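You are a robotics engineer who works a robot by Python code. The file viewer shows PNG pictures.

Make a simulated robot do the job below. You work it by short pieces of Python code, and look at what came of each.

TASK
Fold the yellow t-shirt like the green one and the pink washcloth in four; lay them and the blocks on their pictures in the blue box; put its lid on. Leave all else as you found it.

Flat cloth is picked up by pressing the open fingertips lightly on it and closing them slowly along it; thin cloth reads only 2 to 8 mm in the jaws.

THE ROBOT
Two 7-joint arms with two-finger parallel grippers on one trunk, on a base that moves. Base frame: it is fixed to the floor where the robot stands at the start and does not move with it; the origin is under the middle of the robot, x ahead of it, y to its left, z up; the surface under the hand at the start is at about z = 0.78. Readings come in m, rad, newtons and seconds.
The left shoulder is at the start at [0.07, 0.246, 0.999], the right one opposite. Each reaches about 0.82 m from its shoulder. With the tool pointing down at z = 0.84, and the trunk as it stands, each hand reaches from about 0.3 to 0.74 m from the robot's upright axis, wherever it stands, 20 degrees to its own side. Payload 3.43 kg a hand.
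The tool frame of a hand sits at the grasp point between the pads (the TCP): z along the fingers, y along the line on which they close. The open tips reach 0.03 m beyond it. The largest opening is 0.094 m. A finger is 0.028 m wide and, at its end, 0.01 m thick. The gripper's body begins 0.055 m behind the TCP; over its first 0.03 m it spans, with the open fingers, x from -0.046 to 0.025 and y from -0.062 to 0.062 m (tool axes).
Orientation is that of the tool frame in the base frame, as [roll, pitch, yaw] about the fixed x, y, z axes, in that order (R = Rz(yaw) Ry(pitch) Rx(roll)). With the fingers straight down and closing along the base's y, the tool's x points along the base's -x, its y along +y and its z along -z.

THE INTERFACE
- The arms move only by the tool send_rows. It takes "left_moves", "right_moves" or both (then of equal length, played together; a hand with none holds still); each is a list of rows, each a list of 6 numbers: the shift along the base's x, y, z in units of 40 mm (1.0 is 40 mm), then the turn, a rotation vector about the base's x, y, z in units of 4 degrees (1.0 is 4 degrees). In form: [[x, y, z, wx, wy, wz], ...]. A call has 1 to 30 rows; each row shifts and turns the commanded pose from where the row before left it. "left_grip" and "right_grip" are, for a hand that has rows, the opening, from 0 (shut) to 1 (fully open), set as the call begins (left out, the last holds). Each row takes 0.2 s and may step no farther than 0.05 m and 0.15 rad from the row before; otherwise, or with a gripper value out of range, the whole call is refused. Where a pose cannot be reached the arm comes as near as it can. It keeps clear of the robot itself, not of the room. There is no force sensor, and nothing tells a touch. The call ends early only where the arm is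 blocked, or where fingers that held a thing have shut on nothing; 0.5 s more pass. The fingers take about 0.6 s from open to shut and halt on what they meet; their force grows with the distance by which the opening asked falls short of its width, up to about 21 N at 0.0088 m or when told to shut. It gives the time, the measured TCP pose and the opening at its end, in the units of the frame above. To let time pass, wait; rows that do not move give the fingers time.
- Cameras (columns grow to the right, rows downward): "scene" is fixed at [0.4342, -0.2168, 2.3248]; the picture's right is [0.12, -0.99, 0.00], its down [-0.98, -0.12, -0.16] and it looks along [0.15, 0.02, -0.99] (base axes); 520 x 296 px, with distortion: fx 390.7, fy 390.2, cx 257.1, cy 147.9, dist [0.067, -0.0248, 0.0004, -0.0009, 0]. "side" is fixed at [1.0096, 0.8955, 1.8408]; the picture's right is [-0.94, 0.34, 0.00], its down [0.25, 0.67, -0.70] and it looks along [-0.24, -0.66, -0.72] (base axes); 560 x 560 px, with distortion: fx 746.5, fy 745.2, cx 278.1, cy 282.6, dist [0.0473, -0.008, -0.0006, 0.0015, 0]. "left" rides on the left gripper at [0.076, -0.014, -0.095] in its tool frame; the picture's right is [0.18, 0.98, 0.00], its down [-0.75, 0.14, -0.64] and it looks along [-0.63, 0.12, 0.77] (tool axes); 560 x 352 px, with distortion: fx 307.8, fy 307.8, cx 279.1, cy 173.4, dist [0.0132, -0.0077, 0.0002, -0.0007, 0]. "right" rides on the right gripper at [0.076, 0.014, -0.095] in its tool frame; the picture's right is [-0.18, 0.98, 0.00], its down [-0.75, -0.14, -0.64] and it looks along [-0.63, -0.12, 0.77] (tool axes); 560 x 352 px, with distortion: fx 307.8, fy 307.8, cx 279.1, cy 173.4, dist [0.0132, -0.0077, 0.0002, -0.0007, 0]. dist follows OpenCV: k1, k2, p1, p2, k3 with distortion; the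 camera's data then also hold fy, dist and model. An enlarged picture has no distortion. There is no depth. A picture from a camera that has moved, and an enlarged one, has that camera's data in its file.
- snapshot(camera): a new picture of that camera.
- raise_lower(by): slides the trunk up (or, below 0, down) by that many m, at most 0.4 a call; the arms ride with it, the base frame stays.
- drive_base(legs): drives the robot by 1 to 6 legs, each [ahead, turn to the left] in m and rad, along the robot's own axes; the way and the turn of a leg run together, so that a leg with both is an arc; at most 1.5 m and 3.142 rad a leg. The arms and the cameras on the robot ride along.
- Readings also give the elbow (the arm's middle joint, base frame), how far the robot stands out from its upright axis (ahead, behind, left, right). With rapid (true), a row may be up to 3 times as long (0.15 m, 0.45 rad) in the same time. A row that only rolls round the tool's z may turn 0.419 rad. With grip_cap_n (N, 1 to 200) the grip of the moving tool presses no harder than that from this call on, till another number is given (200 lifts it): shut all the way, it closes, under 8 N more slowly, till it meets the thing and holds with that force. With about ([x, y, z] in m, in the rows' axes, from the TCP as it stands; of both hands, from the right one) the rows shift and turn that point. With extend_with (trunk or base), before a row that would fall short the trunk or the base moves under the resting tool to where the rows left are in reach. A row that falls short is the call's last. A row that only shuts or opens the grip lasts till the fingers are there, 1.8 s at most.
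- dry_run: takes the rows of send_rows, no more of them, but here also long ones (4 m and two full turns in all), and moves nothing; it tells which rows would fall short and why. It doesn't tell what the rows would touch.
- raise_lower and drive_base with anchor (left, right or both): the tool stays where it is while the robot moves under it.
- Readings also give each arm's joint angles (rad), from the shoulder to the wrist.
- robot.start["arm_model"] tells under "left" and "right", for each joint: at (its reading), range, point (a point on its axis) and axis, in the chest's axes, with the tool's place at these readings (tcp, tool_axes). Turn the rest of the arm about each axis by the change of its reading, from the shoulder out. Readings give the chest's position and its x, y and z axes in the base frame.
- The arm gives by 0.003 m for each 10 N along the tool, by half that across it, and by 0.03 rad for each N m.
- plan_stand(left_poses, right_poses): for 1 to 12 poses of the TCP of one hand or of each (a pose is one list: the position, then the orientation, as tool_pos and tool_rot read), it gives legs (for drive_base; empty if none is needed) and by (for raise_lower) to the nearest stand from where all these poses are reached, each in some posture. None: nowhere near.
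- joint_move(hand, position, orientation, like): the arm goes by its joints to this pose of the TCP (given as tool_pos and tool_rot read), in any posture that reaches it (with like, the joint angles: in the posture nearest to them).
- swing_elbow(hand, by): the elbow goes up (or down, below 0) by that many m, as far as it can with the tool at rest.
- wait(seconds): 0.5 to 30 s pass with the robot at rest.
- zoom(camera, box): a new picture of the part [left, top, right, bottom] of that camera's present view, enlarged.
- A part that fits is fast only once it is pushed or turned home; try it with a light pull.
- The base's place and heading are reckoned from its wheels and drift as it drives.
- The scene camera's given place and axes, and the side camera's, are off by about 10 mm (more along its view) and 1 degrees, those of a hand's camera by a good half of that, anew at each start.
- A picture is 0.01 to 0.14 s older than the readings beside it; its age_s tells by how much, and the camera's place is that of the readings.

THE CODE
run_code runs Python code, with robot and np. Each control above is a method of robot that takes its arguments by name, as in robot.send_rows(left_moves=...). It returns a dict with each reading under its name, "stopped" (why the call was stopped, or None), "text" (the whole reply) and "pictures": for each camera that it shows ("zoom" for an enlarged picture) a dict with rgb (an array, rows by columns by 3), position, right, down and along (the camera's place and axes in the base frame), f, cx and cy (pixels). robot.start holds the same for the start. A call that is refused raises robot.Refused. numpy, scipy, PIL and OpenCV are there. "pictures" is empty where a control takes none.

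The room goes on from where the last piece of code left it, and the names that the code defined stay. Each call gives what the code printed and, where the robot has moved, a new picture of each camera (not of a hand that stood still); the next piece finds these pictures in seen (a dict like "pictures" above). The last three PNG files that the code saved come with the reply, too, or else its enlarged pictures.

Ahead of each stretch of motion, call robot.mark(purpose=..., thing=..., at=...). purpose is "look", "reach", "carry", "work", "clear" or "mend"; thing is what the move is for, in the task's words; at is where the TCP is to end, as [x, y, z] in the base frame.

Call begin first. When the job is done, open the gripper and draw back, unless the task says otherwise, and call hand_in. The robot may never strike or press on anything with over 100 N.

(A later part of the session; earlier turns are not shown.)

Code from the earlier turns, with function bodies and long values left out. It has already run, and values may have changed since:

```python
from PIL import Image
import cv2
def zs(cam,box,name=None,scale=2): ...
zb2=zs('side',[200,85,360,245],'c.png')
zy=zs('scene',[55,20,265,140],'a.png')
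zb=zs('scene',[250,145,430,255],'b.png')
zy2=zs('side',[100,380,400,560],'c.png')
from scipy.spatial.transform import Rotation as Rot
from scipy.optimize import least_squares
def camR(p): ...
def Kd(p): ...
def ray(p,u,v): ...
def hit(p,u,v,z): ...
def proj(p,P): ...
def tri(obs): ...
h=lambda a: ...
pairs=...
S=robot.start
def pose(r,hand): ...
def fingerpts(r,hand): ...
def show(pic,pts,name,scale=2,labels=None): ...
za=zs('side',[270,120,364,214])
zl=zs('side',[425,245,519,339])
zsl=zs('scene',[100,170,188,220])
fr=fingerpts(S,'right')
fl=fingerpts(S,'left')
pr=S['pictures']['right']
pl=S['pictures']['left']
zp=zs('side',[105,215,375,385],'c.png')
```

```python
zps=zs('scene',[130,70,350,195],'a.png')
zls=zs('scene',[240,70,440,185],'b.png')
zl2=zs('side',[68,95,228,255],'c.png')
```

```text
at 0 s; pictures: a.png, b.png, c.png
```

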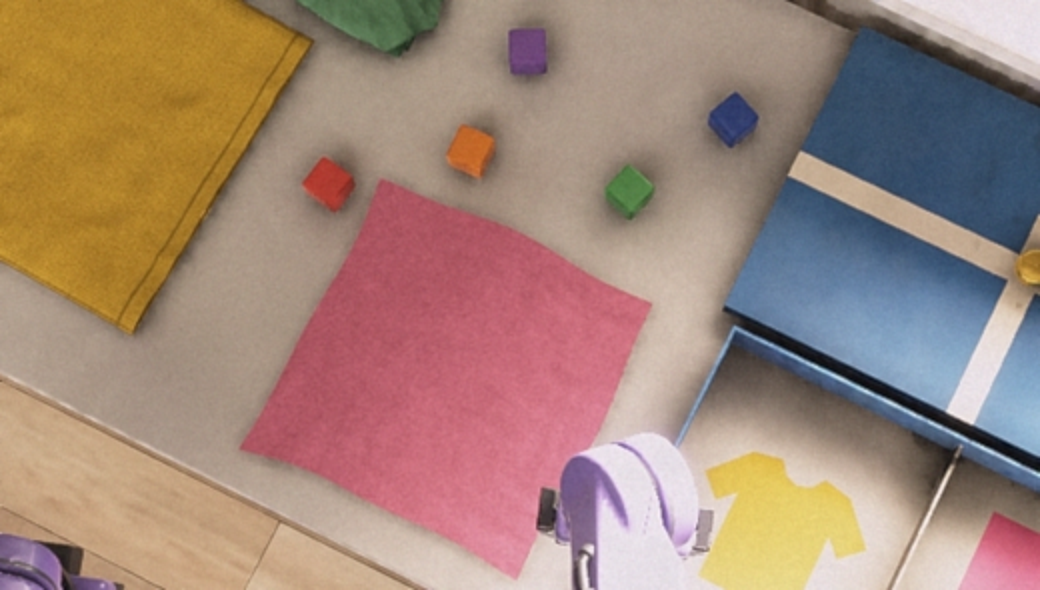

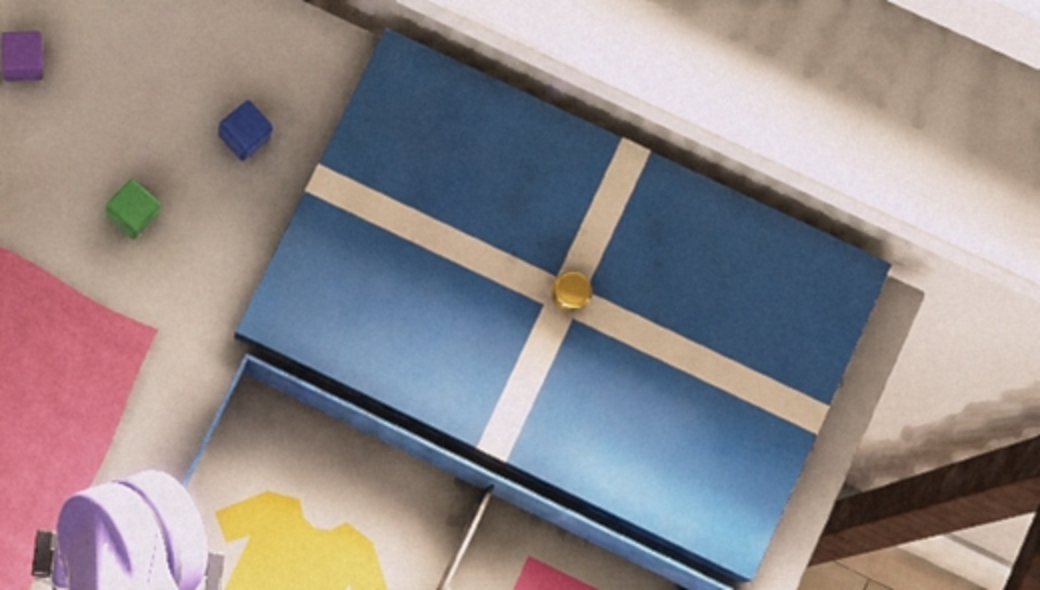

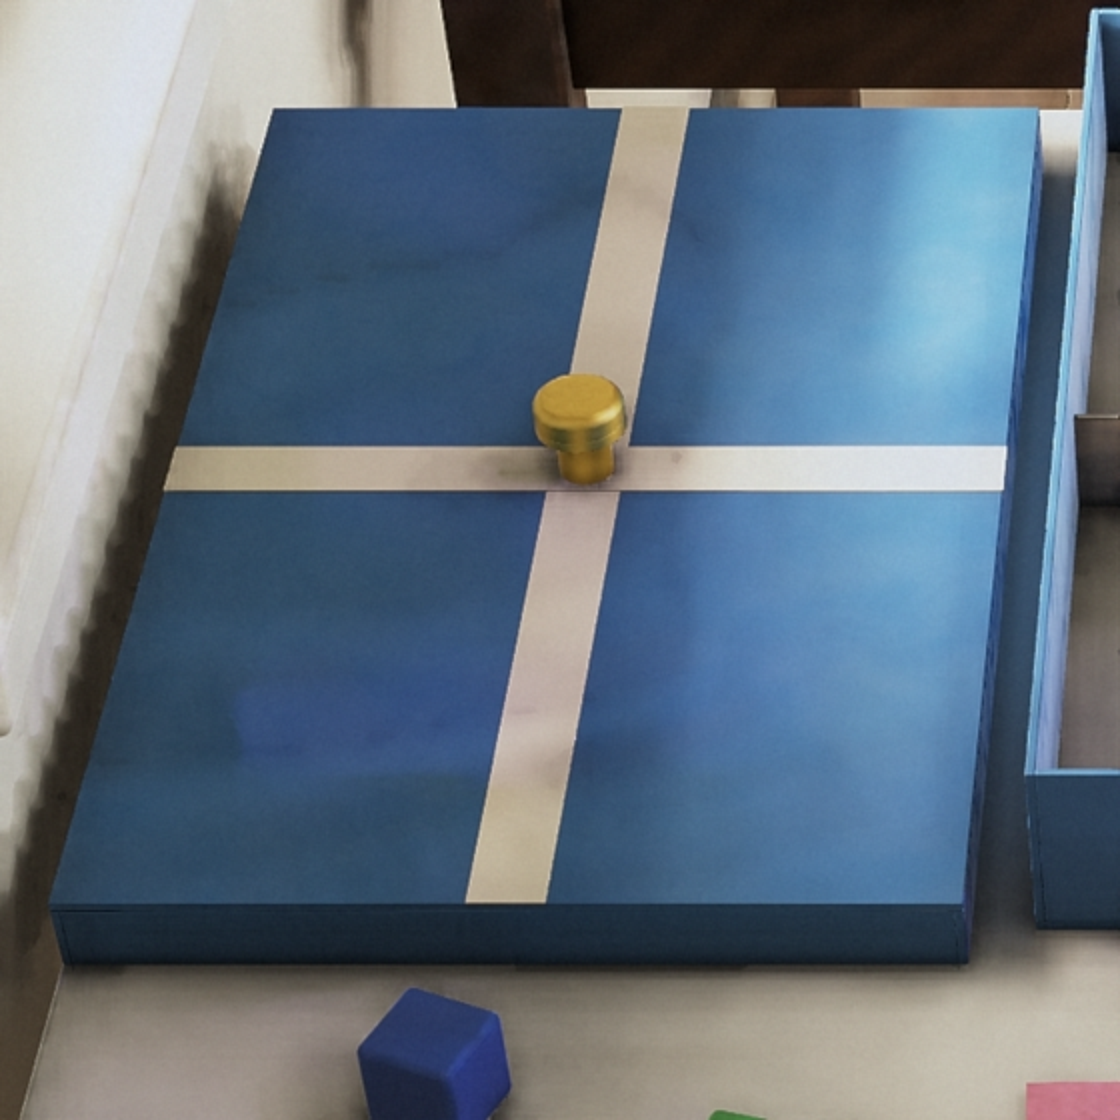

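```python
# obs: (camname, pic, u, v, pointname, toolpose or None, sigma px)
OBS=[]
def add(cam,pic,name,u,v,tp=None,s=1.0,ep=0,sc=2): OBS.append((cam,pic,(u+0.5)/sc-0.5,(v+0.5)/sc-0.5,name,tp,s,ep))
TR=pose(S,'right');TL=pose(S,'left')
for n,(u,v) in {'sp_hemR':(173,30),'sp_hemL':(391,66),'sp_slRo':(141,207),'sp_slRl':(175,178),'sp_apR':(210,207),'sp_slLl':(427,214),'sp_slLo':(462,251),'sp_apL':(396,233),'pinkFR':(620,420)}.items(): add('right',pr,n,u,v,TR,0.7)
for n,(u,v) in {'pinkNL':(379,350),'hemN':(545,473)}.items(): add('left',pl,n,u,v,TL,1.0)
for n,(u,v) in {'sp_hemR':(296,304),'sp_hemL':(191,254),'sp_slRo':(382,223),'sp_slRl':(349,233),'sp_apR':(340,210),'sp_slLl':(213,165),'sp_slLo':(198,134),'sp_apL':(235,159),'ppFR':(665,246),'ppNR':(604,381),'boxFR':(772,233)}.items(): add('scene',zb,n,u,v,None,0.8)
for n,(u,v) in {'sp_hemR':(728,693),'sp_slRo':(477,629),'sp_slRl':(531,665),'sp_apR':(492,691),'ppFR':(265,301),'ppNR':(573,301),'boxFR':(168,79),'boxFL':(104,845),'boxNL':(989,845)}.items(): add('side',zb2,n,u,v,None,1)
for n,(u,v) in {'pinkFL':(380,179),'pinkFR':(653,304),'pinkNR':(516,579),'pinkNL':(240,448),'hemN':(133,334),'hemF':(313,41),'boxFL':(734,326)}.items(): add('scene',zps,n,u,v,None,0.8)
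for n,(u,v) in {'pinkFL':(435,750),'pinkFR':(456,352),'pinkNR':(978,349),'pinkNL':(1027,745),'hemN':(941,981),'hemF':(217,951)}.items(): add('side',zp,n,u,v,None,1)
for n,(u,v) in {'lidFL':(386,28),'lidFR':(890,265),'lidNR':(750,581),'lidNL':(236,332),'rb1':(319,164),'rb2':(305,190),'rb3':(829,406),'rb4':(817,434),'rb5':(624,137),'rb6':(650,151),'knob':(573,289)}.items(): add('scene',zls,n,u,v,None,0.8)
for n,(u,v) in {'lidFL':(51,905),'lidFR':(273,109),'lidNR':(1038,109),'lidNL':(963,905),'rb1':(466,902),'rb2':(547,902),'rb3':(622,108),'rb4':(689,108),'rb5':(164,490),'rb6':(177,447),'knob':(579,400)}.items(): add('side',zl2,n,u,v,None,1)
add('scene',zy,'slF',498,131);add('side',zy2,'slF',40,899,s=1.5);add('scene',zy,'slN',259,503,s=1.5);add('side',zy2,'slN',955,944,s=1.5)
# finger obs: name=('F',pose,halfopen,sx,sy,outer)
for (sx,sy),(u,v) in {(1,-1):(360,243),(-1,-1):(400,326),(1,1):(762,180),(-1,1):(758,275)}.items(): add('right',pr,('F',TR,0.047,sx,sy,0),u,v,TR,1.5)
for (sx,sy),(u,v) in {(1,-1):(352,179),(-1,-1):(355,278),(1,1):(764,251),(-1,1):(722,335)}.items(): add('left',pl,('F',TL,0.047,sx,sy,0),u,v,TL,1.5)
for k,(u,v) in {(-1,-1,0):(293,568),(1,-1,0):(440,538),(-1,1,1):(517,929),(1,1,1):(665,895)}.items(): add('side',za,('F',TR,0.047)+k,u,v,None,2.5)
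for k,(u,v) in {(-1,-1,0):(135,506),(1,-1,0):(297,464),(-1,1,1):(495,1016),(1,1,1):(660,968)}.items(): add('side',zl,('F',TL,0.047)+k,u,v,None,2.5)
GROUPS=[(['sp_hemR','sp_hemL','sp_slRo','sp_slRl','sp_apR','sp_slLl','sp_slLo','sp_apL','ppFR','ppNR'],0.0003),(['pinkFL','pinkFR','pinkNR','pinkNL'],0.001),(['lidFL','lidFR','lidNR','lidNL','rb1','rb2','rb3','rb4','rb5','rb6'],0.0003),(['boxFR','boxFL','boxNL'],0.0003),(['hemN','hemF','slF','slN'],0.002)]
CAMS=['scene','side','left','right']
CAL={c:np.zeros(6) for c in CAMS}
EPO={0:np.zeros(3)}   # odometry error per epoch: true = Rz(th)*(told-c)+c+d
EPC={0:np.zeros(2)}
def ep_apply(ep,p,R,EP=None):
    e=(EP or EPO)[ep]; c=np.r_[EPC[ep],0]; Rz=Rot.from_rotvec([0,0,e[2]]).as_matrix()
    return Rz@(p-c)+c+np.array([e[0],e[1],0]),Rz@R
def fix(cam,pic,tp=None,ep=0,C=None,EP=None):
    d=(C or CAL)[cam]; q=dict(pic); R=camR(pic); p=np.array(pic['position'],float)
    p=p+R@d[:3]; R=R@Rot.from_rotvec(d[3:]).as_matrix()
    if cam in('left','right'): p,R=ep_apply(ep,p,R,EP)
    q['position']=p;q['right'],q['down'],q['along']=R.T; return q
PTS={}; FING=np.array([0.013,0.03,0.0,0.009]); ZFIX={}
def bundle(verbose=True):
    global CAL,PTS,FING,EPO
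    names=sorted({o[4] for o in OBS if isinstance(o[4],str)})
    for n in names:
        if n not in PTS:
            ob=[(fix(o[0],o[1],ep=o[7]),o[2],o[3]) for o in OBS if isinstance(o[4],str) and o[4]==n]
            PTS[n]=tri(ob)[0] if len(ob)>1 else hit(*ob[0],0.78)
    eps=[e for e in EPO if e!=0]
    x0=np.concatenate([CAL[c] for c in CAMS]+[FING]+[EPO[e] for e in eps]+[PTS[n] for n in names])
    def un(x):
        C={c:x[6*i:6*i+6] for i,c in enumerate(CAMS)}; F=x[24:28]; E={0:np.zeros(3)}
        for i,e in enumerate(eps): E[e]=x[28+3*i:31+3*i]
        k=28+3*len(eps); return C,F,E,{n:x[k+3*i:k+3*i+3] for i,n in enumerate(names)}
    def res(x):
        C,F,E,P=un(x); r=[]; cache={}
        for cam,pic,u,v,n,tp,s,ep in OBS:
            if isinstance(n,str): X=P[n]
            else:
                p,R=ep_apply(ep,*n[1],E); X=p+R@np.array([n[3]*F[0],n[4]*(n[2]+F[2]+n[5]*F[3]),F[1]])
            if id(pic) not in cache:
                q=fix(cam,pic,ep=ep,C=C,EP=E); cache[id(pic)]=(q['position'],np.stack([q['right'],q['down'],q['along']],1),Kd(q))
            p,R,(K,d)=cache[id(pic)]; Q=(X-p)@R; a,b=Q[0]/Q[2],Q[1]/Q[2]; r2=a*a+b*b; k=1+d[0]*r2+d[1]*r2*r2
            a,b=a*k+2*d[2]*a*b+d[3]*(r2+2*a*a),b*k+d[2]*(r2+2*b*b)+2*d[3]*a*b
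            r+=[(K[0,0]*a+K[0,2]-u)/s,(K[1,1]*b+K[1,2]-v)/s]
        for c in CAMS:
            k=1 if c in('scene','side') else 0.55
            r+=list(C[c][:3]/(np.array([.007,.007,.012])*k))+list(C[c][3:]/(0.011*k))
        r+=list((F-[0.013,0.03,0,0.009])/[.001,.0007,.0007,.001])
        for e in eps: r+=list(E[e]/[.02,.02,.03])
        for g,s in GROUPS:
            z=np.array([P[n][2] for n in g]); r+=list((z-z.mean())/s)
        for n,(z,s) in ZFIX.items(): r.append((P[n][2]-z)/s)
        return np.array(r)
    o=least_squares(res,x0,x_scale=0.001,loss='soft_l1',f_scale=2); CAL,FING,EPO,P=un(o.x); PTS.update(P)
    if verbose:
        r=res(o.x)[:2*len(OBS)].reshape(-1,2); print('rms',np.sqrt((r**2).mean()))
        for ob,e in zip(OBS,r):
            if np.abs(e).max()>2.5: print(' big',ob[0],ob[4] if isinstance(ob[4],str) else ob[4][3:],e.round(1))
        for c in CAMS: print(c,(CAL[c][:3]*1000).round(1),np.degrees(CAL[c][3:]).round(2))
        print(FING.round(4),{e:v.round(4) for e,v in EPO.items()})
bundle()
for n in sorted(PTS): print(n,PTS[n].round(4))
```

```text
rms 0.3961262203110368
scene [-3.4 -3.2 -8.4] [ 0.4  -0.17 -0.52]
side [ 2.3  2.  -7.1] [ 0.27 -0.29 -0.7 ]
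left [ 1.6 -2.3 -4.4] [-0.29  0.08 -0.21]
right [-2.   0.5 -8.7] [-0.11 -0.21 -0.25]
[0.0132 0.0301 0.0007 0.0093] {0: array([0., 0., 0.])}
boxFL [ 0.7284 -0.2841  0.8412]
boxFR [ 0.5893 -0.6858  0.8413]
boxNL [ 0.4779 -0.1975  0.8413]
hemF [0.9465 0.1074 0.784 ]
hemN [0.6668 0.2203 0.7837]
knob [ 0.8118 -0.5267  0.8322]
lidFL [ 1.0128 -0.3655  0.8036]
lidFR [ 0.8711 -0.7767  0.8037]
lidNL [ 0.7528 -0.276   0.8036]
lidNR [ 0.611  -0.6873  0.8037]
pinkFL [0.8307 0.0308 0.782 ]
pinkFR [ 0.7504 -0.216   0.7814]
pinkNL [0.5818 0.114  0.7819]
pinkNR [ 0.5027 -0.1319  0.7821]
ppFR [ 0.5743 -0.6261  0.7831]
ppNR [ 0.4706 -0.5903  0.7831]
rb1 [ 0.8944 -0.3257  0.8037]
rb2 [ 0.8715 -0.3175  0.8037]
rb3 [ 0.7526 -0.7369  0.8037]
rb4 [ 0.7297 -0.7292  0.8037]
rb5 [ 0.9463 -0.5618  0.8037]
rb6 [ 0.9382 -0.5837  0.8037]
slF [1.0615 0.2921 0.7846]
slN [0.7151 0.4333 0.7844]
sp_apL [ 0.5981 -0.3068  0.7831]
sp_apR [ 0.5702 -0.3876  0.7831]
sp_hemL [ 0.5252 -0.2824  0.7831]
sp_hemR [ 0.498  -0.3613  0.7831]
sp_slLl [ 0.5912 -0.2894  0.7831]
sp_slLo [ 0.6132 -0.278   0.7831]
sp_slRl [ 0.554  -0.3957  0.7831]
sp_slRo [ 0.5645 -0.4196  0.7832]
at 0 s; pictures: none, as the robot has not moved
```

```python
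TH=np.radians(-19.1); ZT=0.780
eu=np.array([np.cos(TH),np.sin(TH),0]); ev=np.array([-np.sin(TH),np.cos(TH),0]); ez=np.array([0,0,1.])
RT=np.stack([eu,ev,ez],1)
def W(u,v,z): return RT@np.array([u,v,z])
def T(P): return RT.T@np.array(P)
def ortho(pic,u0,u1,v0,v1,z=ZT,res=0.001,name=None,grid=0.05,marks=None):
    us=np.arange(u1,u0,-res); vs=np.arange(v1,v0,-res)
    U,V=np.meshgrid(us,vs,indexing='ij'); P=np.stack([U,V,np.full_like(U,z)],-1).reshape(-1,3)@RT.T
    K,d=Kd(pic); Q=(P-pic['position'])@camR(pic); a=Q[:,0]/Q[:,2]; b=Q[:,1]/Q[:,2]; r2=a*a+b*b; k=1+d[0]*r2+d[1]*r2*r2
    mx=(K[0,0]*a*k+K[0,2]).reshape(U.shape).astype(np.float32); my=(K[1,1]*b*k+K[1,2]).reshape(U.shape).astype(np.float32)
    bad=((Q[:,2]<=0)|(r2>2)).reshape(U.shape); mx[bad]=-10
    im=cv2.remap(pic['rgb'],mx,my,cv2.INTER_CUBIC); raw=im.copy()
    if grid:
        ov=im.copy()
        for u in np.arange(np.ceil(u0/grid)*grid,u1,grid):
            y=int(round((u1-u)/res)); cv2.line(ov,(0,y),(im.shape[1],y),(0,255,255),1)
        for v in np.arange(np.ceil(v0/grid)*grid,v1,grid):
            x=int(round((v1-v)/res)); cv2.line(ov,(x,0),(x,im.shape[0]),(0,255,255),1)
        im=cv2.addWeighted(im,0.75,ov,0.25,0)
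        for u in np.arange(np.ceil(u0/grid)*grid,u1,grid): cv2.putText(im,'%.2f'%u,(2,int((u1-u)/res)-2),0,0.4,(0,0,0),1)
        for v in np.arange(np.ceil(v0/grid)*grid,v1,grid): cv2.putText(im,'%.2f'%v,(int((v1-v)/res)+2,12),0,0.4,(0,0,0),1)
    for m in (marks or []): cv2.drawMarker(im,(int(round((v1-m[1])/res)),int(round((u1-m[0])/res))),(255,0,0),cv2.MARKER_CROSS,10,1)
    if name: Image.fromarray(im).save(name)
    return raw
def zoom_at(cam,u0,u1,v0,v1,z=ZT,ep=0):
    base=fix(cam,S['pictures'][cam]); q=proj(base,[W(u,v,z) for u in(u0,u1) for v in (v0,v1)])
    H,Wd=base['rgb'].shape[:2]
    b=[max(0,int(q[:,0].min())),max(0,int(q[:,1].min())),min(Wd,int(q[:,0].max()+1)),min(H,int(q[:,1].max()+1))]
    return fix(cam,robot.zoom(camera=cam,box=b)['pictures']['zoom'])
def plan(u0,u1,v0,v1,z=ZT,res=0.001,name='a.png',cam='scene',tile=0.25,grid=0.05,marks=None):
    # mosaic of zooms
    nu=int(np.ceil((u1-u0)/tile)); nv=int(np.ceil((v1-v0)/tile)); out=None
    us=np.arange(u1,u0,-res); vs=np.arange(v1,v0,-res); out=np.zeros((len(us),len(vs),3),np.uint8)
    ie=np.linspace(0,len(us),nu+1).astype(int); je=np.linspace(0,len(vs),nv+1).astype(int)
    for i in range(nu):
        for j in range(nv):
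            a1,a0,b1,b0=us[ie[i]],us[ie[i+1]-1]-res*0.5,vs[je[j]],vs[je[j+1]-1]-res*0.5
            try:
                pic=zoom_at(cam,a0-.005,a1+.005,b0-.005,b1+.005,z)
                out[ie[i]:ie[i+1],je[j]:je[j+1]]=ortho(pic,a0,a1,b0,b1,z,res,grid=0)
            except Exception as e: pass
    im=out.copy()
    if grid:
        ov=im.copy()
        for u in np.arange(np.ceil(u0/grid)*grid,u1,grid):
            y=int(round((u1-u)/res)); cv2.line(ov,(0,y),(im.shape[1],y),(0,255,255),1)
        for v in np.arange(np.ceil(v0/grid)*grid,v1,grid):
            x=int(round((v1-v)/res)); cv2.line(ov,(x,0),(x,im.shape[0]),(0,255,255),1)
        im=cv2.addWeighted(im,0.78,ov,0.22,0)
        for u in np.arange(np.ceil(u0/grid)*grid,u1,grid): cv2.putText(im,'%.2f'%u,(2,int((u1-u)/res)-2),0,0.4,(0,0,0),1)
        for v in np.arange(np.ceil(v0/grid)*grid,v1,grid): cv2.putText(im,'%.2f'%v,(int((v1-v)/res)+2,12),0,0.4,(0,0,0),1)
    for m in (marks or []): cv2.drawMarker(im,(int(round((v1-m[1])/res)),int(round((u1-m[0])/res))),(255,0,0),cv2.MARKER_CROSS,10,1)
    if name: Image.fromarray(im).save(name)
    return out
o1=plan(0.40,1.15,0.2,0.95,z=0.783,res=0.00075,name='a.png')
o2=plan(0.40,1.15,-0.6,0.35,z=0.782,res=0.00085,name='b.png')
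for n in sorted(PTS): print(n,T(PTS[n]).round(4))
```

```text
boxFL [ 0.7813 -0.0301  0.8412]
boxFR [ 0.7813 -0.4552  0.8413]
boxNL [ 0.5162 -0.0303  0.8413]
hemF [0.8593 0.4112 0.784 ]
hemN [0.558  0.4264 0.7837]
knob [ 0.9395 -0.2321  0.8322]
lidFL [ 1.0766 -0.014   0.8036]
lidFR [ 1.0773 -0.4489  0.8037]
lidNL [ 0.8017 -0.0144  0.8036]
lidNR [ 0.8022 -0.4495  0.8037]
pinkFL [0.7749 0.301  0.782 ]
pinkFR [0.7798 0.0414 0.7814]
pinkNL [0.5125 0.2981 0.7819]
pinkNR [0.5182 0.0399 0.7821]
ppFR [ 0.7476 -0.4037  0.7831]
ppNR [ 0.6378 -0.4038  0.7831]
rb1 [ 0.9518 -0.0151  0.8037]
rb2 [ 0.9274 -0.0148  0.8037]
rb3 [ 0.9523 -0.4501  0.8037]
rb4 [ 0.9282 -0.4503  0.8037]
rb5 [ 1.0781 -0.2212  0.8037]
rb6 [ 1.0775 -0.2446  0.8037]
slF [0.9074 0.6233 0.7846]
slN [0.5339 0.6434 0.7844]
sp_apL [ 0.6655 -0.0942  0.7831]
sp_apR [ 0.6656 -0.1797  0.7831]
sp_hemL [ 0.5887 -0.095   0.7831]
sp_hemR [ 0.5888 -0.1785  0.7831]
sp_slLl [ 0.6533 -0.08    0.7831]
sp_slLo [ 0.6704 -0.062   0.7831]
sp_slRl [ 0.653  -0.1926  0.7831]
sp_slRo [ 0.6707 -0.2118  0.7832]
at 0 s; pictures: a.png, b.png
```

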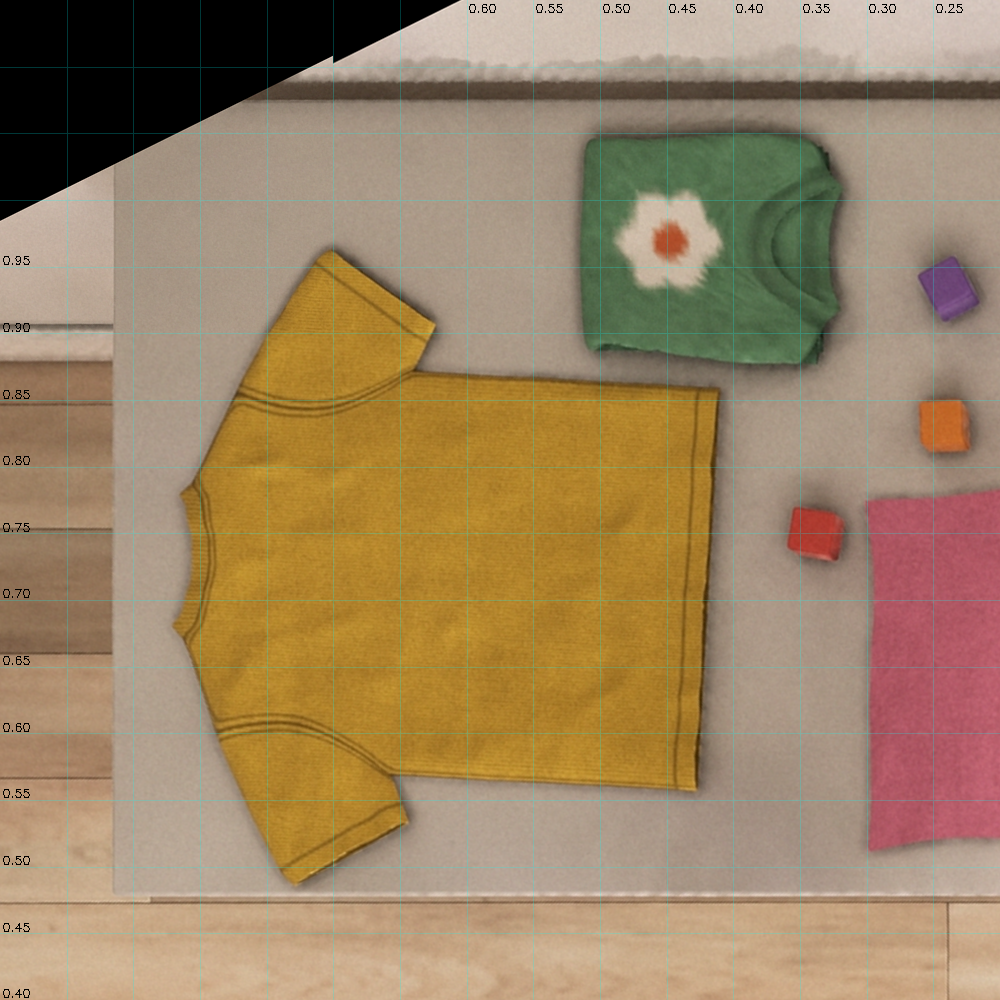

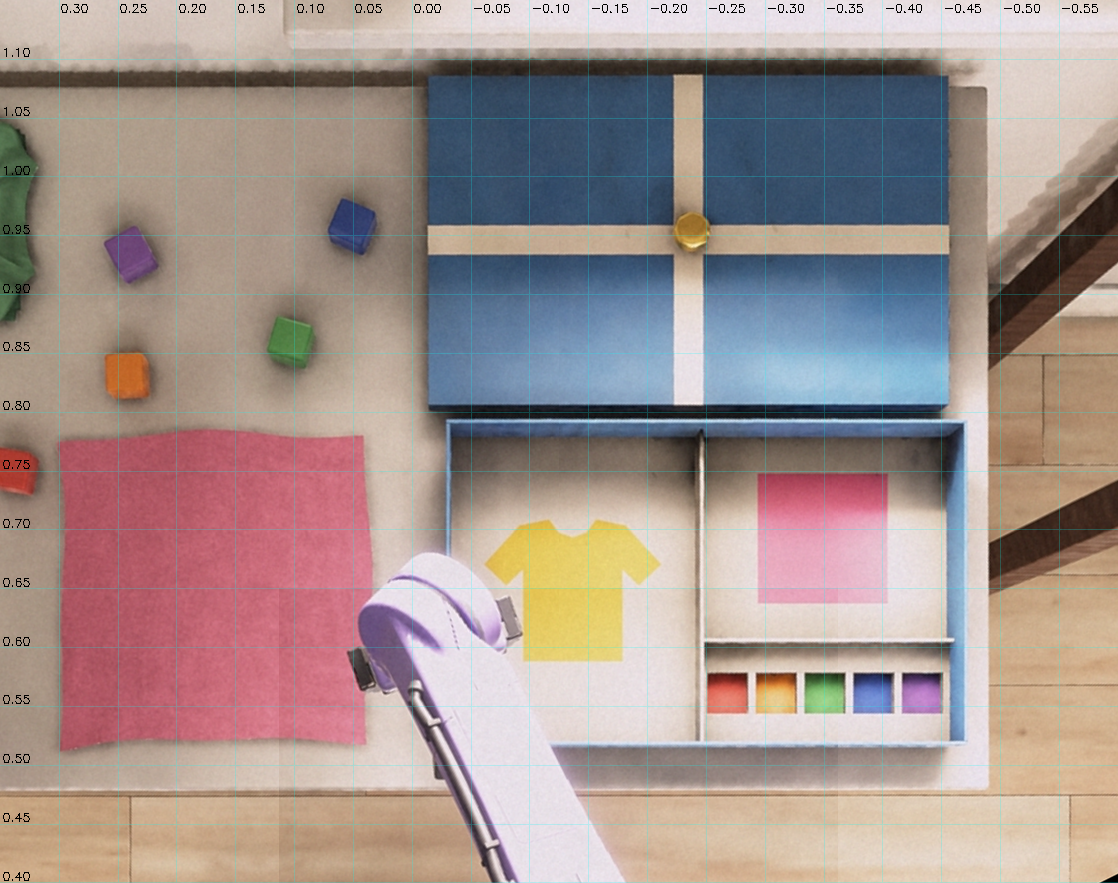

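```python
import time
zr=zs('side',[340,100,560,560],'a.png'); zw=zs('side',[0,0,240,240],'b.png'); zw2=zs('scene',[220,0,520,170],'c.png')
```

```text
at 0 s; pictures: a.png, b.png, c.png
```

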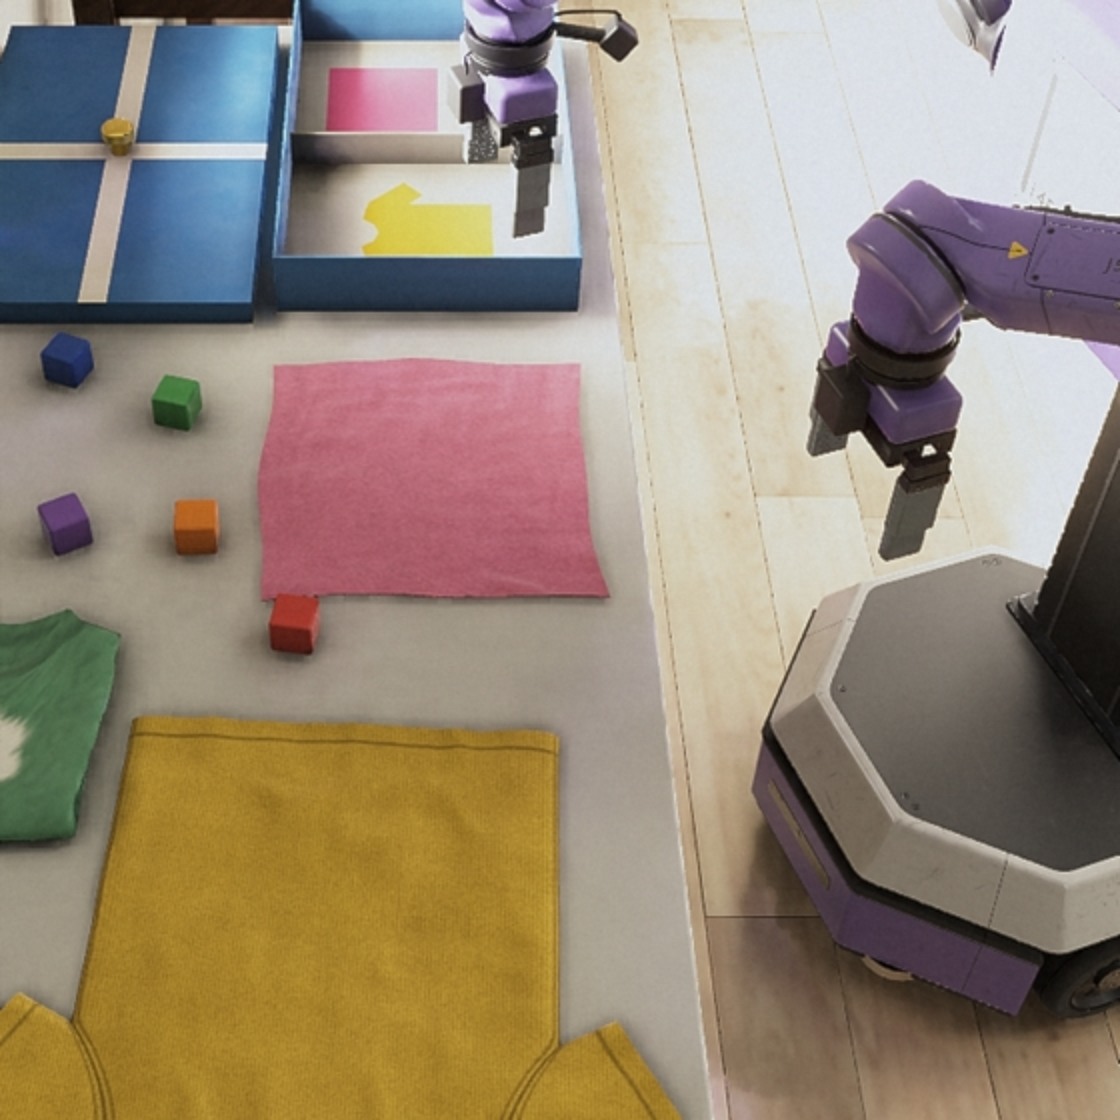

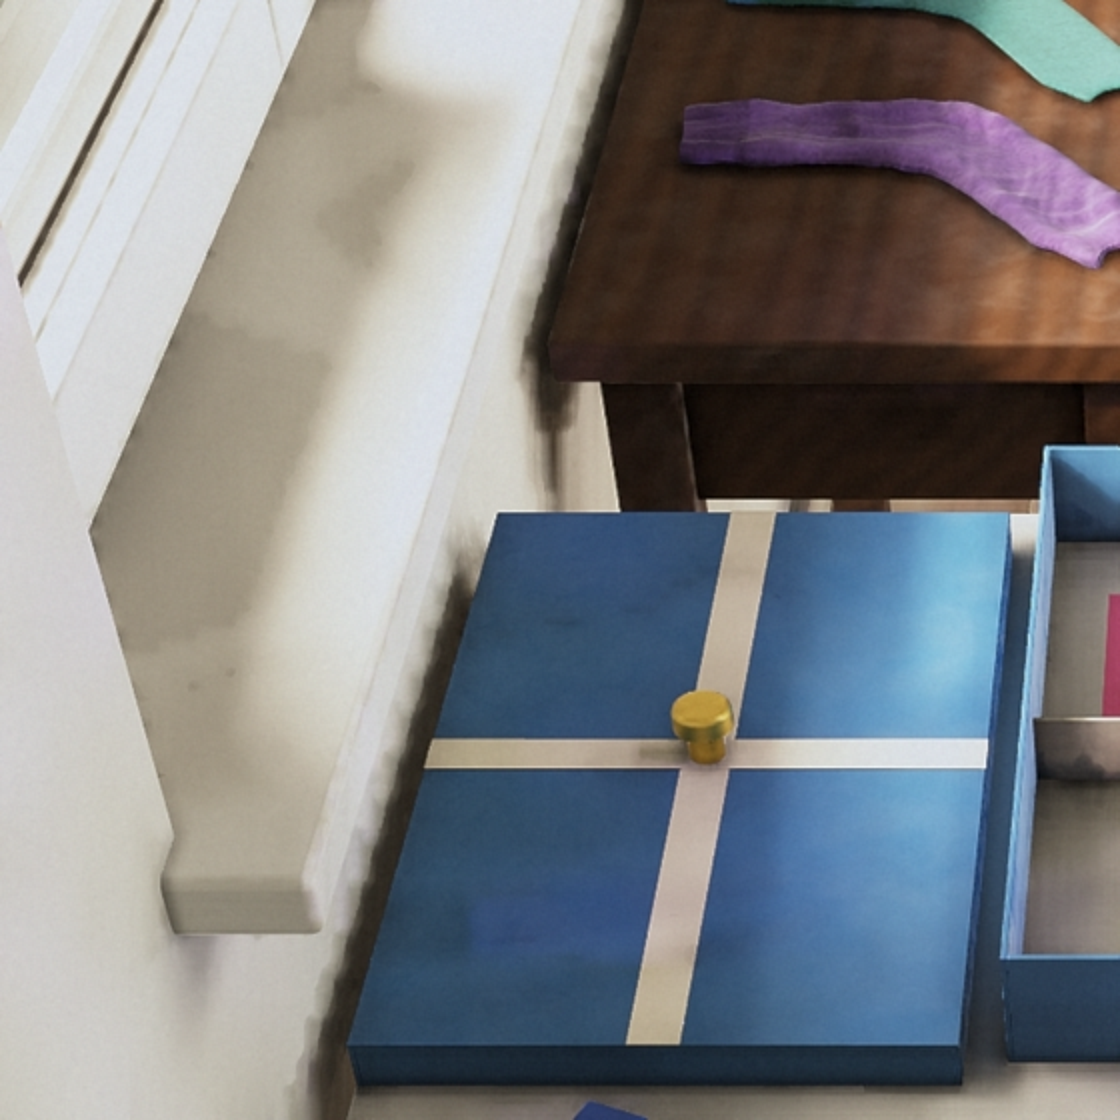

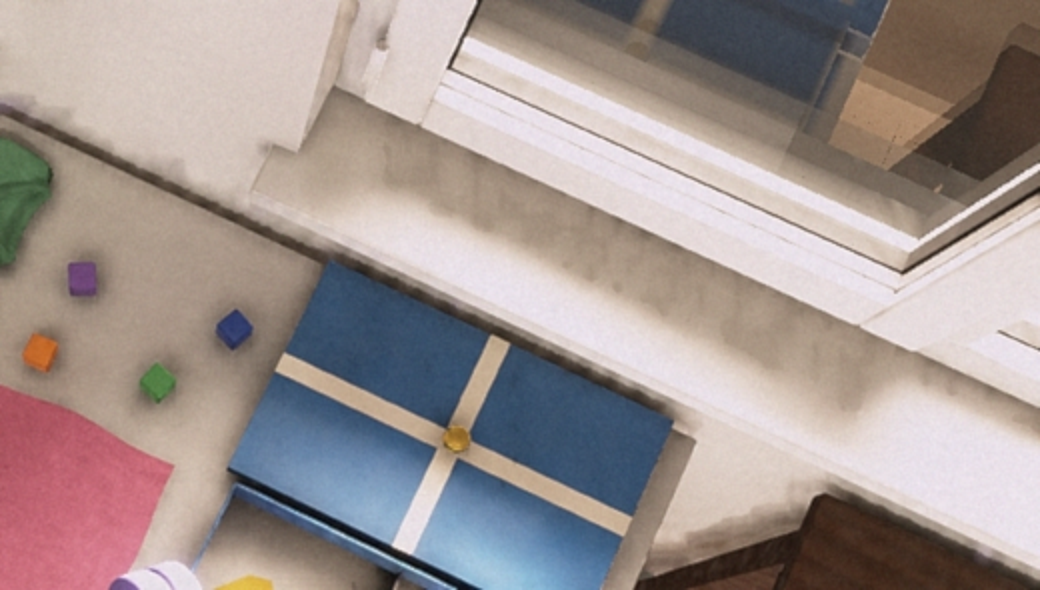

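```python
def tri2(a,b):
    X,e=tri([(fix(a[0],a[1]),h(a[2]),h(a[3])),(fix(b[0],b[1]),h(b[2]),h(b[3]))]); return T(X).round(4),np.round(e,4)
print('sill',tri2(('side',zw,305,880),('scene',zw2,257,188)),tri2(('side',zw,163,878),('scene',zw2,273,146)))
AM=S['arm_model']
def fk(hand,q,full=False):
    m=AM[hand]; R=np.eye(3); t=np.zeros(3); pts=[];axs=[]
    for i in range(7):
        a=np.array(m['axis'][i]);a=a/np.linalg.norm(a);p=np.array(m['point'][i])
        pts.append(R@p+t); axs.append(R@a)
        Ri=Rot.from_rotvec(a*(q[i]-m['at'][i])).as_matrix(); t=t+R@(p-Ri@p); R=R@Ri
    P=R@np.array(m['tcp'])+t; Rt=R@np.array(m['tool_axes']).T
    return (P,Rt,np.array(pts),np.array(axs)) if full else (P,Rt)
def ik(hand,P,R,q0,it=60):
    q=np.array(q0,float); rg=np.array(AM[hand]['range']); 
    for _ in range(it):
        p,Rt,pts,axs=fk(hand,q,True); e=np.r_[P-p,0.3*Rot.from_matrix(R@Rt.T).as_rotvec()]
        if np.linalg.norm(e)<2e-4: break
        J=np.vstack([np.cross(axs,p-pts).T,0.3*axs.T]); 
        w=np.ones(7); 
        for k in range(2):
            Jw=J*w; dq=w*(Jw.T@np.linalg.solve(Jw@Jw.T+1e-4*np.eye(6),e))
            w=np.where(((q+dq)<rg[:,0]+.03)|((q+dq)>rg[:,1]-.03),0.02,w)
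        dq*=min(1,0.3/np.abs(dq).max()); q=np.clip(q+dq,rg[:,0]+.02,rg[:,1]-.02)
    return q,np.linalg.norm(e)
R0=np.diag([-1.,1,-1])
def ori(yaw,tilt=0,tdir=0):
    """table-frame orientation: yaw deg about z from default (closing along v, camera toward -u); fingers lean by tilt deg toward azimuth tdir (0=+u,90=+v)"""
    ax=np.array([np.sin(np.radians(tdir)),-np.cos(np.radians(tdir)),0])
    return Rot.from_rotvec(ax*np.radians(tilt)).as_matrix()@Rot.from_euler('z',yaw,degrees=True).as_matrix()@R0
def chk(hand,stand,poses,q0=None,pr=True):
    # stand=(u,v,heading deg,chest z) table frame
    Rb=Rot.from_euler('z',stand[2],degrees=True).as_matrix(); c=np.array([stand[0],stand[1],stand[3]]); q=np.array(q0 if q0 is not None else S[hand+'_joint angles']); out=[]
    for p,R in poses:
        q,e=ik(hand,Rb.T@(np.array(p)-c),Rb.T@R,q); out.append(e)
        if pr: print(hand,np.round(p,3),'err %.4f'%e,q.round(2),'elbow',(Rb@fk(hand,q,True)[2][3]+c).round(2))
    return out
for hand in('left','right'):
    p,R,pts,axs=fk(hand,S[hand+'_joint angles'],True); print(p,np.linalg.norm(pts[3]-pts[1]),np.linalg.norm(pts[5]-pts[3]))
print(ori(0,30,0)[:,2])
bl=plan(0.70,1.0,0.0,0.40,z=0.812,res=0.0004,name='a.png',tile=0.15)
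```

```text
sill (array([1.0458, 0.0825, 0.9749]), array([0.0019, 0.0019])) (array([1.097 , 0.0874, 0.9785]), array([0.0011, 0.0011]))
[ 0.42983439  0.18327841 -0.06064897] 0.291047076978242 0.335783337735853
[ 0.54610632 -0.21596125 -0.05380539] 0.29102587584863254 0.33580507765748
[ 0.5        0.        -0.8660254]
at 0 s; pictures: a.png
```

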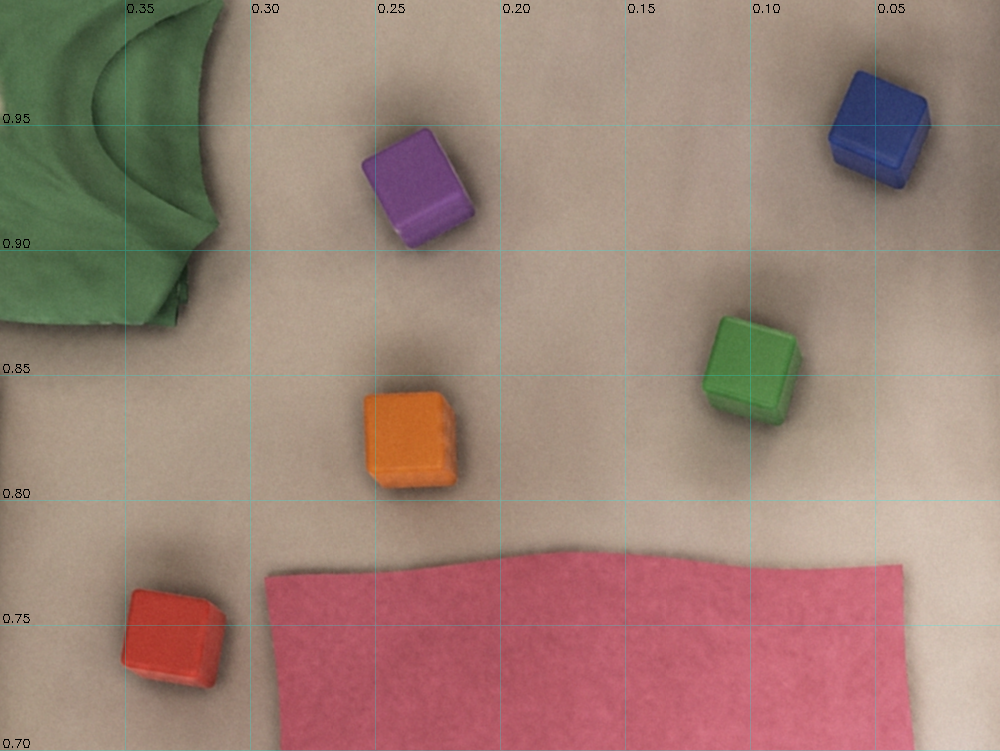

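```python
PH=np.radians(2.95); SO=np.array([0.7087,0.4188])
sa=np.array([np.sin(PH),np.cos(PH)]); sb=np.array([np.cos(PH),-np.sin(PH)])
def sh(a,b,z): return np.r_[SO+a*sa+b*sb,z]
def tipp(p,R): return (np.array(p,float)-0.03*R[:,2],R)
RP=[tipp(sh(.02,-.135,.86),ori(87)),tipp(sh(.02,-.135,.78),ori(87)),tipp(sh(.02,-.045,.80),ori(87,40,177)),tipp(sh(.02,.135,.78),ori(87)),tipp(sh(.02,.045,.80),ori(87,40,-3)),
    tipp(sh(.36,-.055,.79),ori(0)),tipp(sh(.2,-.055,.95),ori(0))]
LP=[tipp(sh(.278,-.2,.86),ori(-93)),tipp(sh(.278,-.2,.78),ori(-93)),tipp(sh(.278,.02,.80),ori(-93,30,177)),tipp(sh(.278,.2,.78),ori(-93)),tipp(sh(.278,-.02,.80),ori(-93,40,-3))]
for st in [(0.25,0.55,0,1.0),(0.26,0.52,0,1.12)]:
    print(st); chk('right',st,RP); chk('left',st,LP)
def told(p,R): return list(RT@p)+list(Rot.from_matrix(RT@R).as_euler('xyz'))
print(robot.plan_stand(left_poses=[told(*x) for x in LP],right_poses=[told(*x) for x in RP[:5]]))
```

```text
(0.25, 0.55, 0, 1.0)
right [0.575 0.446 0.89 ] err 0.0000 [ 2.86  0.41  0.7   2.33 -0.32 -1.11 -0.17] elbow [0.42 0.21 1.26]
right [0.575 0.446 0.81 ] err 0.0000 [ 2.7   0.26  0.62  2.37 -0.57 -0.79 -0.16] elbow [0.46 0.25 1.25]
right [0.684 0.44  0.823] err 0.0000 [ 2.13  0.24  0.65  1.47  0.25 -1.87 -0.34] elbow [0.57 0.25 1.13]
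right [0.845 0.432 0.81 ] err 0.0001 [ 2.12  0.16  0.63  1.26 -0.33 -1.3  -0.56] elbow [0.58 0.27 1.13]
right [0.735 0.437 0.823] err 0.0002 [ 2.74 -0.14  0.42  2.24 -1.9  -0.44  0.95] elbow [0.46 0.36 1.25]
right [0.672 0.781 0.82 ] err 0.0578 [ 1.47 -0.35  1.75  0.97 -1.12 -2.02  2.09] elbow [0.58 0.43 0.98]
right [0.664 0.621 0.98 ] err 0.0000 [ 1.78  0.09  1.84  1.5  -0.48 -2.38  2.36] elbow [0.6  0.31 1.07]
left [0.523 0.707 0.89 ] err 0.0202 [ 2.38  0.98  1.15  2.49 -0.54 -1.71  0.29] elbow [0.45 1.02 1.12]
left [0.523 0.707 0.81 ] err 0.0323 [ 2.2   0.9   0.99  2.49 -0.91 -1.49  0.27] elbow [0.49 1.01 1.1 ]
left [0.758 0.695 0.826] err 0.0000 [ 1.91  0.37  0.99  1.24 -0.08 -2.09 -0.24] elbow [0.59 0.88 1.08]
left [0.923 0.686 0.81 ] err 0.0000 [ 1.71  0.12  1.12  0.62 -0.6  -1.74 -0.65] elbow [0.61 0.8  1.03]
left [0.684 0.698 0.823] err 0.0002 [ 2.11  0.92  0.94  2.48 -1.87 -1.41  0.51] elbow [0.5  1.01 1.08]
(0.26, 0.52, 0, 1.12)
right [0.575 0.446 0.89 ] err 0.0001 [ 2.78 -0.17  0.58  2.34 -0.04 -0.48 -0.65] elbow [0.45 0.34 1.37]
right [0.575 0.446 0.81 ] err 0.0000 [ 2.53 -0.35  0.5   2.26 -0.11 -0.22 -0.7 ] elbow [0.51 0.39 1.32]
right [0.684 0.44  0.823] err 0.0000 [ 1.95 -0.03  0.44  1.35  0.31 -1.57 -0.63] elbow [0.61 0.29 1.2 ]
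right [0.845 0.432 0.81 ] err 0.0001 [ 1.97 -0.13  0.31  1.18 -0.07 -0.96 -0.79] elbow [0.6  0.32 1.21]
right [0.735 0.437 0.823] err 0.0000 [ 2.28 -0.19  0.45  2.1  -2.11 -0.79  1.33] elbow [0.56 0.34 1.28]
right [0.672 0.781 0.82 ] err 0.0671 [ 1.3  -0.38  1.54  0.89 -1.32 -1.72  1.95] elbow [0.58 0.41 1.05]
right [0.664 0.621 0.98 ] err 0.0000 [ 1.59  0.04  1.69  1.57 -0.84 -2.09  2.24] elbow [0.62 0.29 1.13]
left [0.523 0.707 0.89 ] err 0.0469 [ 2.17  0.99  0.81  2.49 -1.11 -1.43  0.18] elbow [0.49 1.   1.2 ]
left [0.523 0.707 0.81 ] err 0.0217 [ 2.01  0.88  0.62  2.49 -1.56 -1.18  0.28] elbow [0.52 0.98 1.18]
left [0.758 0.695 0.826] err 0.0001 [ 1.75  0.38  0.86  1.23 -0.3  -1.79 -0.48] elbow [0.61 0.85 1.15]
left [0.923 0.686 0.81 ] err 0.0000 [ 1.57  0.16  0.97  0.65 -0.66 -1.44 -0.8 ] elbow [0.62 0.79 1.1 ]
left [0.684 0.698 0.823] err 0.0000 [ 2.15  0.55  0.41  2.4  -2.44 -1.12  1.02] elbow [0.56 0.91 1.24]
{'stopped': None, 'text': 'legs: [[0.0, 0.166], [0.4562, 0.0], [0.0, -0.166]]\nby: 0.0', 'legs': [[0.0, 0.166], [0.4562, 0.0], [0.0, -0.166]], 'by': 0.0, 'pictures': {}}
at 0 s; pictures: scene, side
```

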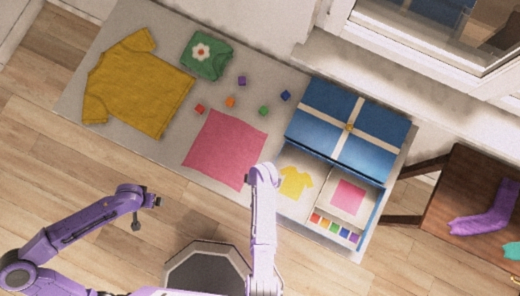

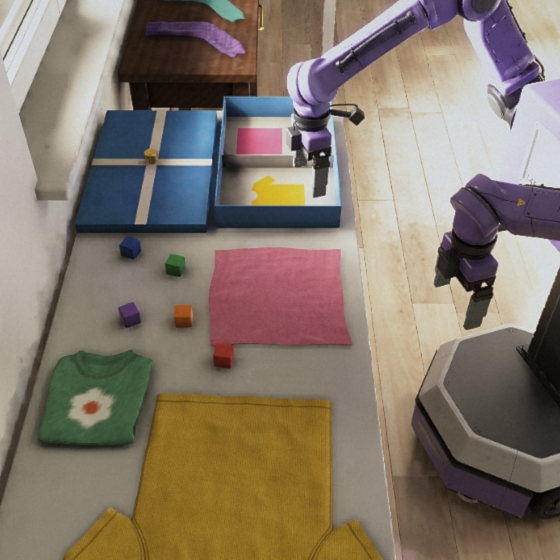

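```python
def rows_from(cur,poses):
    rows=[];p,R=cur
    for P,Q in poses:
        rows.append(list((P-p)/0.04)+list(np.degrees(Rot.from_matrix(Q@R.T).as_rotvec())/4)); p,R=P,Q
    return [[float(x) for x in r] for r in rows]
def rel(st,x):
    Rb=Rot.from_euler('z',st[2],degrees=True).as_matrix(); return Rb.T@(x[0]-np.array([st[0],st[1],st[3]-0.9987])),Rb.T@x[1]
RP=[tipp(sh(.02,-.135,.86),ori(87)),tipp(sh(.02,-.135,.78),ori(87)),tipp(sh(.02,-.045,.80),ori(87,40,177)),tipp(sh(.02,.135,.78),ori(87)),tipp(sh(.02,.045,.80),ori(87,40,-3))]
LP=[tipp(sh(.278,-.2,.86),ori(-93)),tipp(sh(.278,-.2,.78),ori(-93)),tipp(sh(.278,.03,.80),ori(-93,30,177)),tipp(sh(.278,.2,.78),ori(-93)),tipp(sh(.278,-.03,.80),ori(-93,40,-3))]
for st in [(0.23,0.63,-10,0.9987),(0.23,0.62,-8,1.06)]:
    print(st); chk('right',st,RP); chk('left',st,LP)
    r=robot.dry_run(left_moves=rows_from(TL,[rel(st,x) for x in LP]),right_moves=rows_from(TR,[rel(st,x) for x in RP])); print(r['text'])
```

```text
(0.23, 0.63, -10, 0.9987)
right [0.575 0.446 0.89 ] err 0.0000 [ 2.58  0.62  0.83  2.21 -0.53 -1.36 -0.17] elbow [0.38 0.2  1.2 ]
right [0.575 0.446 0.81 ] err 0.0002 [ 2.43  0.55  0.75  2.24 -0.8  -1.14 -0.14] elbow [0.41 0.21 1.18]
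right [0.684 0.44  0.823] err 0.0002 [ 1.98  0.15  0.75  1.17  0.27 -2.16 -0.32] elbow [0.52 0.3  1.09]
right [0.845 0.432 0.81 ] err 0.0000 [ 1.9   0.07  0.82  0.87 -0.38 -1.54 -0.68] elbow [0.53 0.33 1.07]
right [0.735 0.437 0.823] err 0.0000 [ 2.58  0.07  0.43  2.1  -1.93 -0.46  0.6 ] elbow [0.43 0.34 1.23]
left [0.523 0.707 0.89 ] err 0.0064 [ 2.37  0.87  1.19  2.49 -0.57 -1.61  0.5 ] elbow [0.53 1.03 1.14]
left [0.523 0.707 0.81 ] err 0.0183 [ 2.18  0.78  1.05  2.49 -0.92 -1.44  0.53] elbow [0.56 1.01 1.11]
left [0.768 0.694 0.826] err 0.0000 [ 1.88  0.42  1.03  1.2  -0.08 -2.09 -0.12] elbow [0.62 0.91 1.07]
left [0.923 0.686 0.81 ] err 0.0001 [ 1.73  0.22  1.13  0.7  -0.62 -1.73 -0.51] elbow [0.63 0.85 1.03]
left [0.674 0.699 0.823] err 0.0001 [ 2.39  0.62  0.74  2.48 -1.75 -1.32  0.85] elbow [0.55 0.98 1.16]
left hand would fall short: row 2 (row 2: joint 4 at its end (1 is at the shoulder); short by 0.081 m and 0.0 rad; another posture of the arm reaches the last pose; with extend_with the robot looks for a place from which the rows are in reach)
(0.23, 0.62, -8, 1.06)
right [0.575 0.446 0.89 ] err 0.0001 [ 2.75  0.25  0.52  2.27 -0.4  -0.85 -0.53] elbow [0.39 0.29 1.31]
right [0.575 0.446 0.81 ] err 0.0000 [ 2.55  0.1   0.44  2.25 -0.59 -0.57 -0.52] elbow [0.44 0.33 1.29]
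right [0.684 0.44  0.823] err 0.0000 [ 1.94  0.07  0.56  1.17  0.27 -1.93 -0.53] elbow [0.54 0.32 1.14]
right [0.845 0.432 0.81 ] err 0.0001 [ 1.9  -0.01  0.54  0.92 -0.21 -1.3  -0.82] elbow [0.55 0.34 1.13]
right [0.735 0.437 0.823] err 0.0000 [ 2.36  0.13  0.45  2.08 -2.14 -0.65  0.84] elbow [0.48 0.31 1.25]
left [0.523 0.707 0.89 ] err 0.0155 [ 2.22  0.81  1.09  2.49 -0.84 -1.49  0.48] elbow [0.54 1.02 1.18]
left [0.523 0.707 0.81 ] err 0.0097 [ 2.03  0.74  0.93  2.49 -1.23 -1.32  0.54] elbow [0.57 1.   1.15]
left [0.768 0.694 0.826] err 0.0001 [ 1.76  0.37  1.01  1.13 -0.19 -1.98 -0.24] elbow [0.62 0.89 1.1 ]
left [0.923 0.686 0.81 ] err 0.0000 [ 1.61  0.13  1.09  0.57 -0.66 -1.62 -0.62] elbow [0.62 0.83 1.06]
left [0.674 0.699 0.823] err 0.0001 [ 2.12  0.62  0.74  2.42 -1.98 -1.39  0.94] elbow [0.58 0.97 1.17]
left hand would fall short: row 1, 2 (row 1: joint 4 at its end (1 is at the shoulder); short by 0.018 m and 0.122 rad; another posture of the arm reaches the last pose; with extend_with the robot looks for a place from which the rows are in reach)
at 0 s; pictures: scene, side
```

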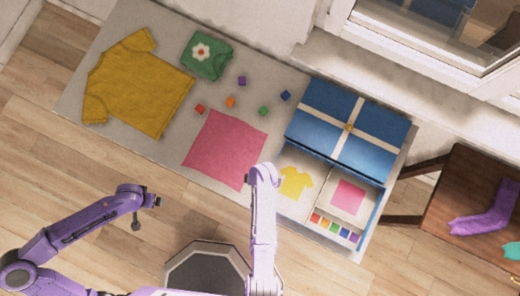

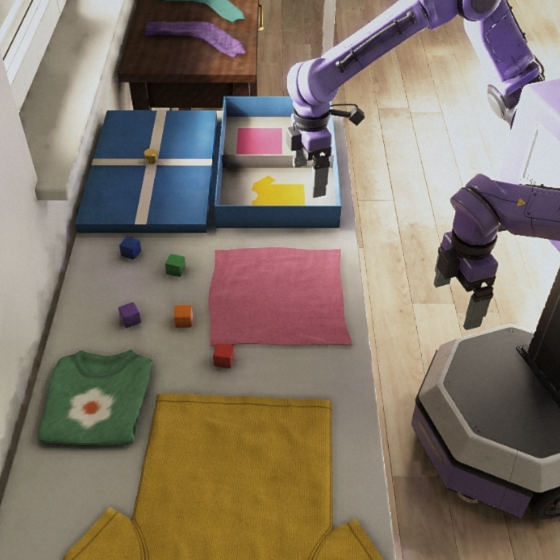

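```python
def simlegs(x,legs):
    u,v,t=x; tr=[]
    for s,d in legs:
        for k in range(20):
            t2=t+d/40; u+=s/20*np.cos(t2); v+=s/20*np.sin(t2); t+=d/20; tr.append((u,v,t))
    return np.array(tr)
def plan3(x0,x1,s1,s3,g):
    def f(y):
        e=simlegs(x0,[[s1,y[0]],[y[1],0],[s3,y[2]]])[-1]; return e-np.array(x1)
    y=least_squares(f,g).x; return [[s1,float(y[0])],[float(y[1]),0.0],[s3,float(y[2])]]
legs=plan3((0,0,-TH),(0.20,0.60,0),0.10,0.10,[1,0.4,-1.3]); print(legs)
robot.mark(purpose='reach',thing='yellow t-shirt',at=[float(x) for x in W(*sh(.02,-.135,.81))])
t0=time.time(); r=robot.drive_base(legs=legs); print(r['text'],time.time()-t0)
```

```text
[[0.1, 1.0892495140243483], [0.47203964548191385, 0.0], [0.1, -1.4226074011538008]]
t: 9.2
left_tool_pos: [0.8693, 0.5139, 0.9379]
left_tool_rot: [3.142, 0.0, 2.784]
left_grip_width: 0.094
left_joint angles: [2.623, 0.724, 0.768, 2.005, -0.422, -1.592, 1.354]
left_elbow: [0.74, 0.818, 1.188]
right_tool_pos: [0.8387, 0.0996, 0.944]
right_tool_rot: [-3.138, 0.0, 2.789]
right_grip_width: 0.094
right_joint angles: [2.662, 0.023, 0.108, 1.511, 0.305, -1.365, 0.499]
right_elbow: [0.53, 0.178, 1.242]
trunk travel left (down, up): [-0.579, 0.261]
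robot x, y, heading: [0.4018, 0.493, -0.355]
stands out: [0.6, 0.27, 0.5, 0.31]
chest position: [0.4026, 0.4927, 0.9987]
chest axes: [[0.9367, -0.3501, -0.0001], [0.3501, 0.9367, -0.0002], [0.0002, 0.0001, 1.0]] 5.599904298782349
at 9 s; pictures: scene, right, left, side
```

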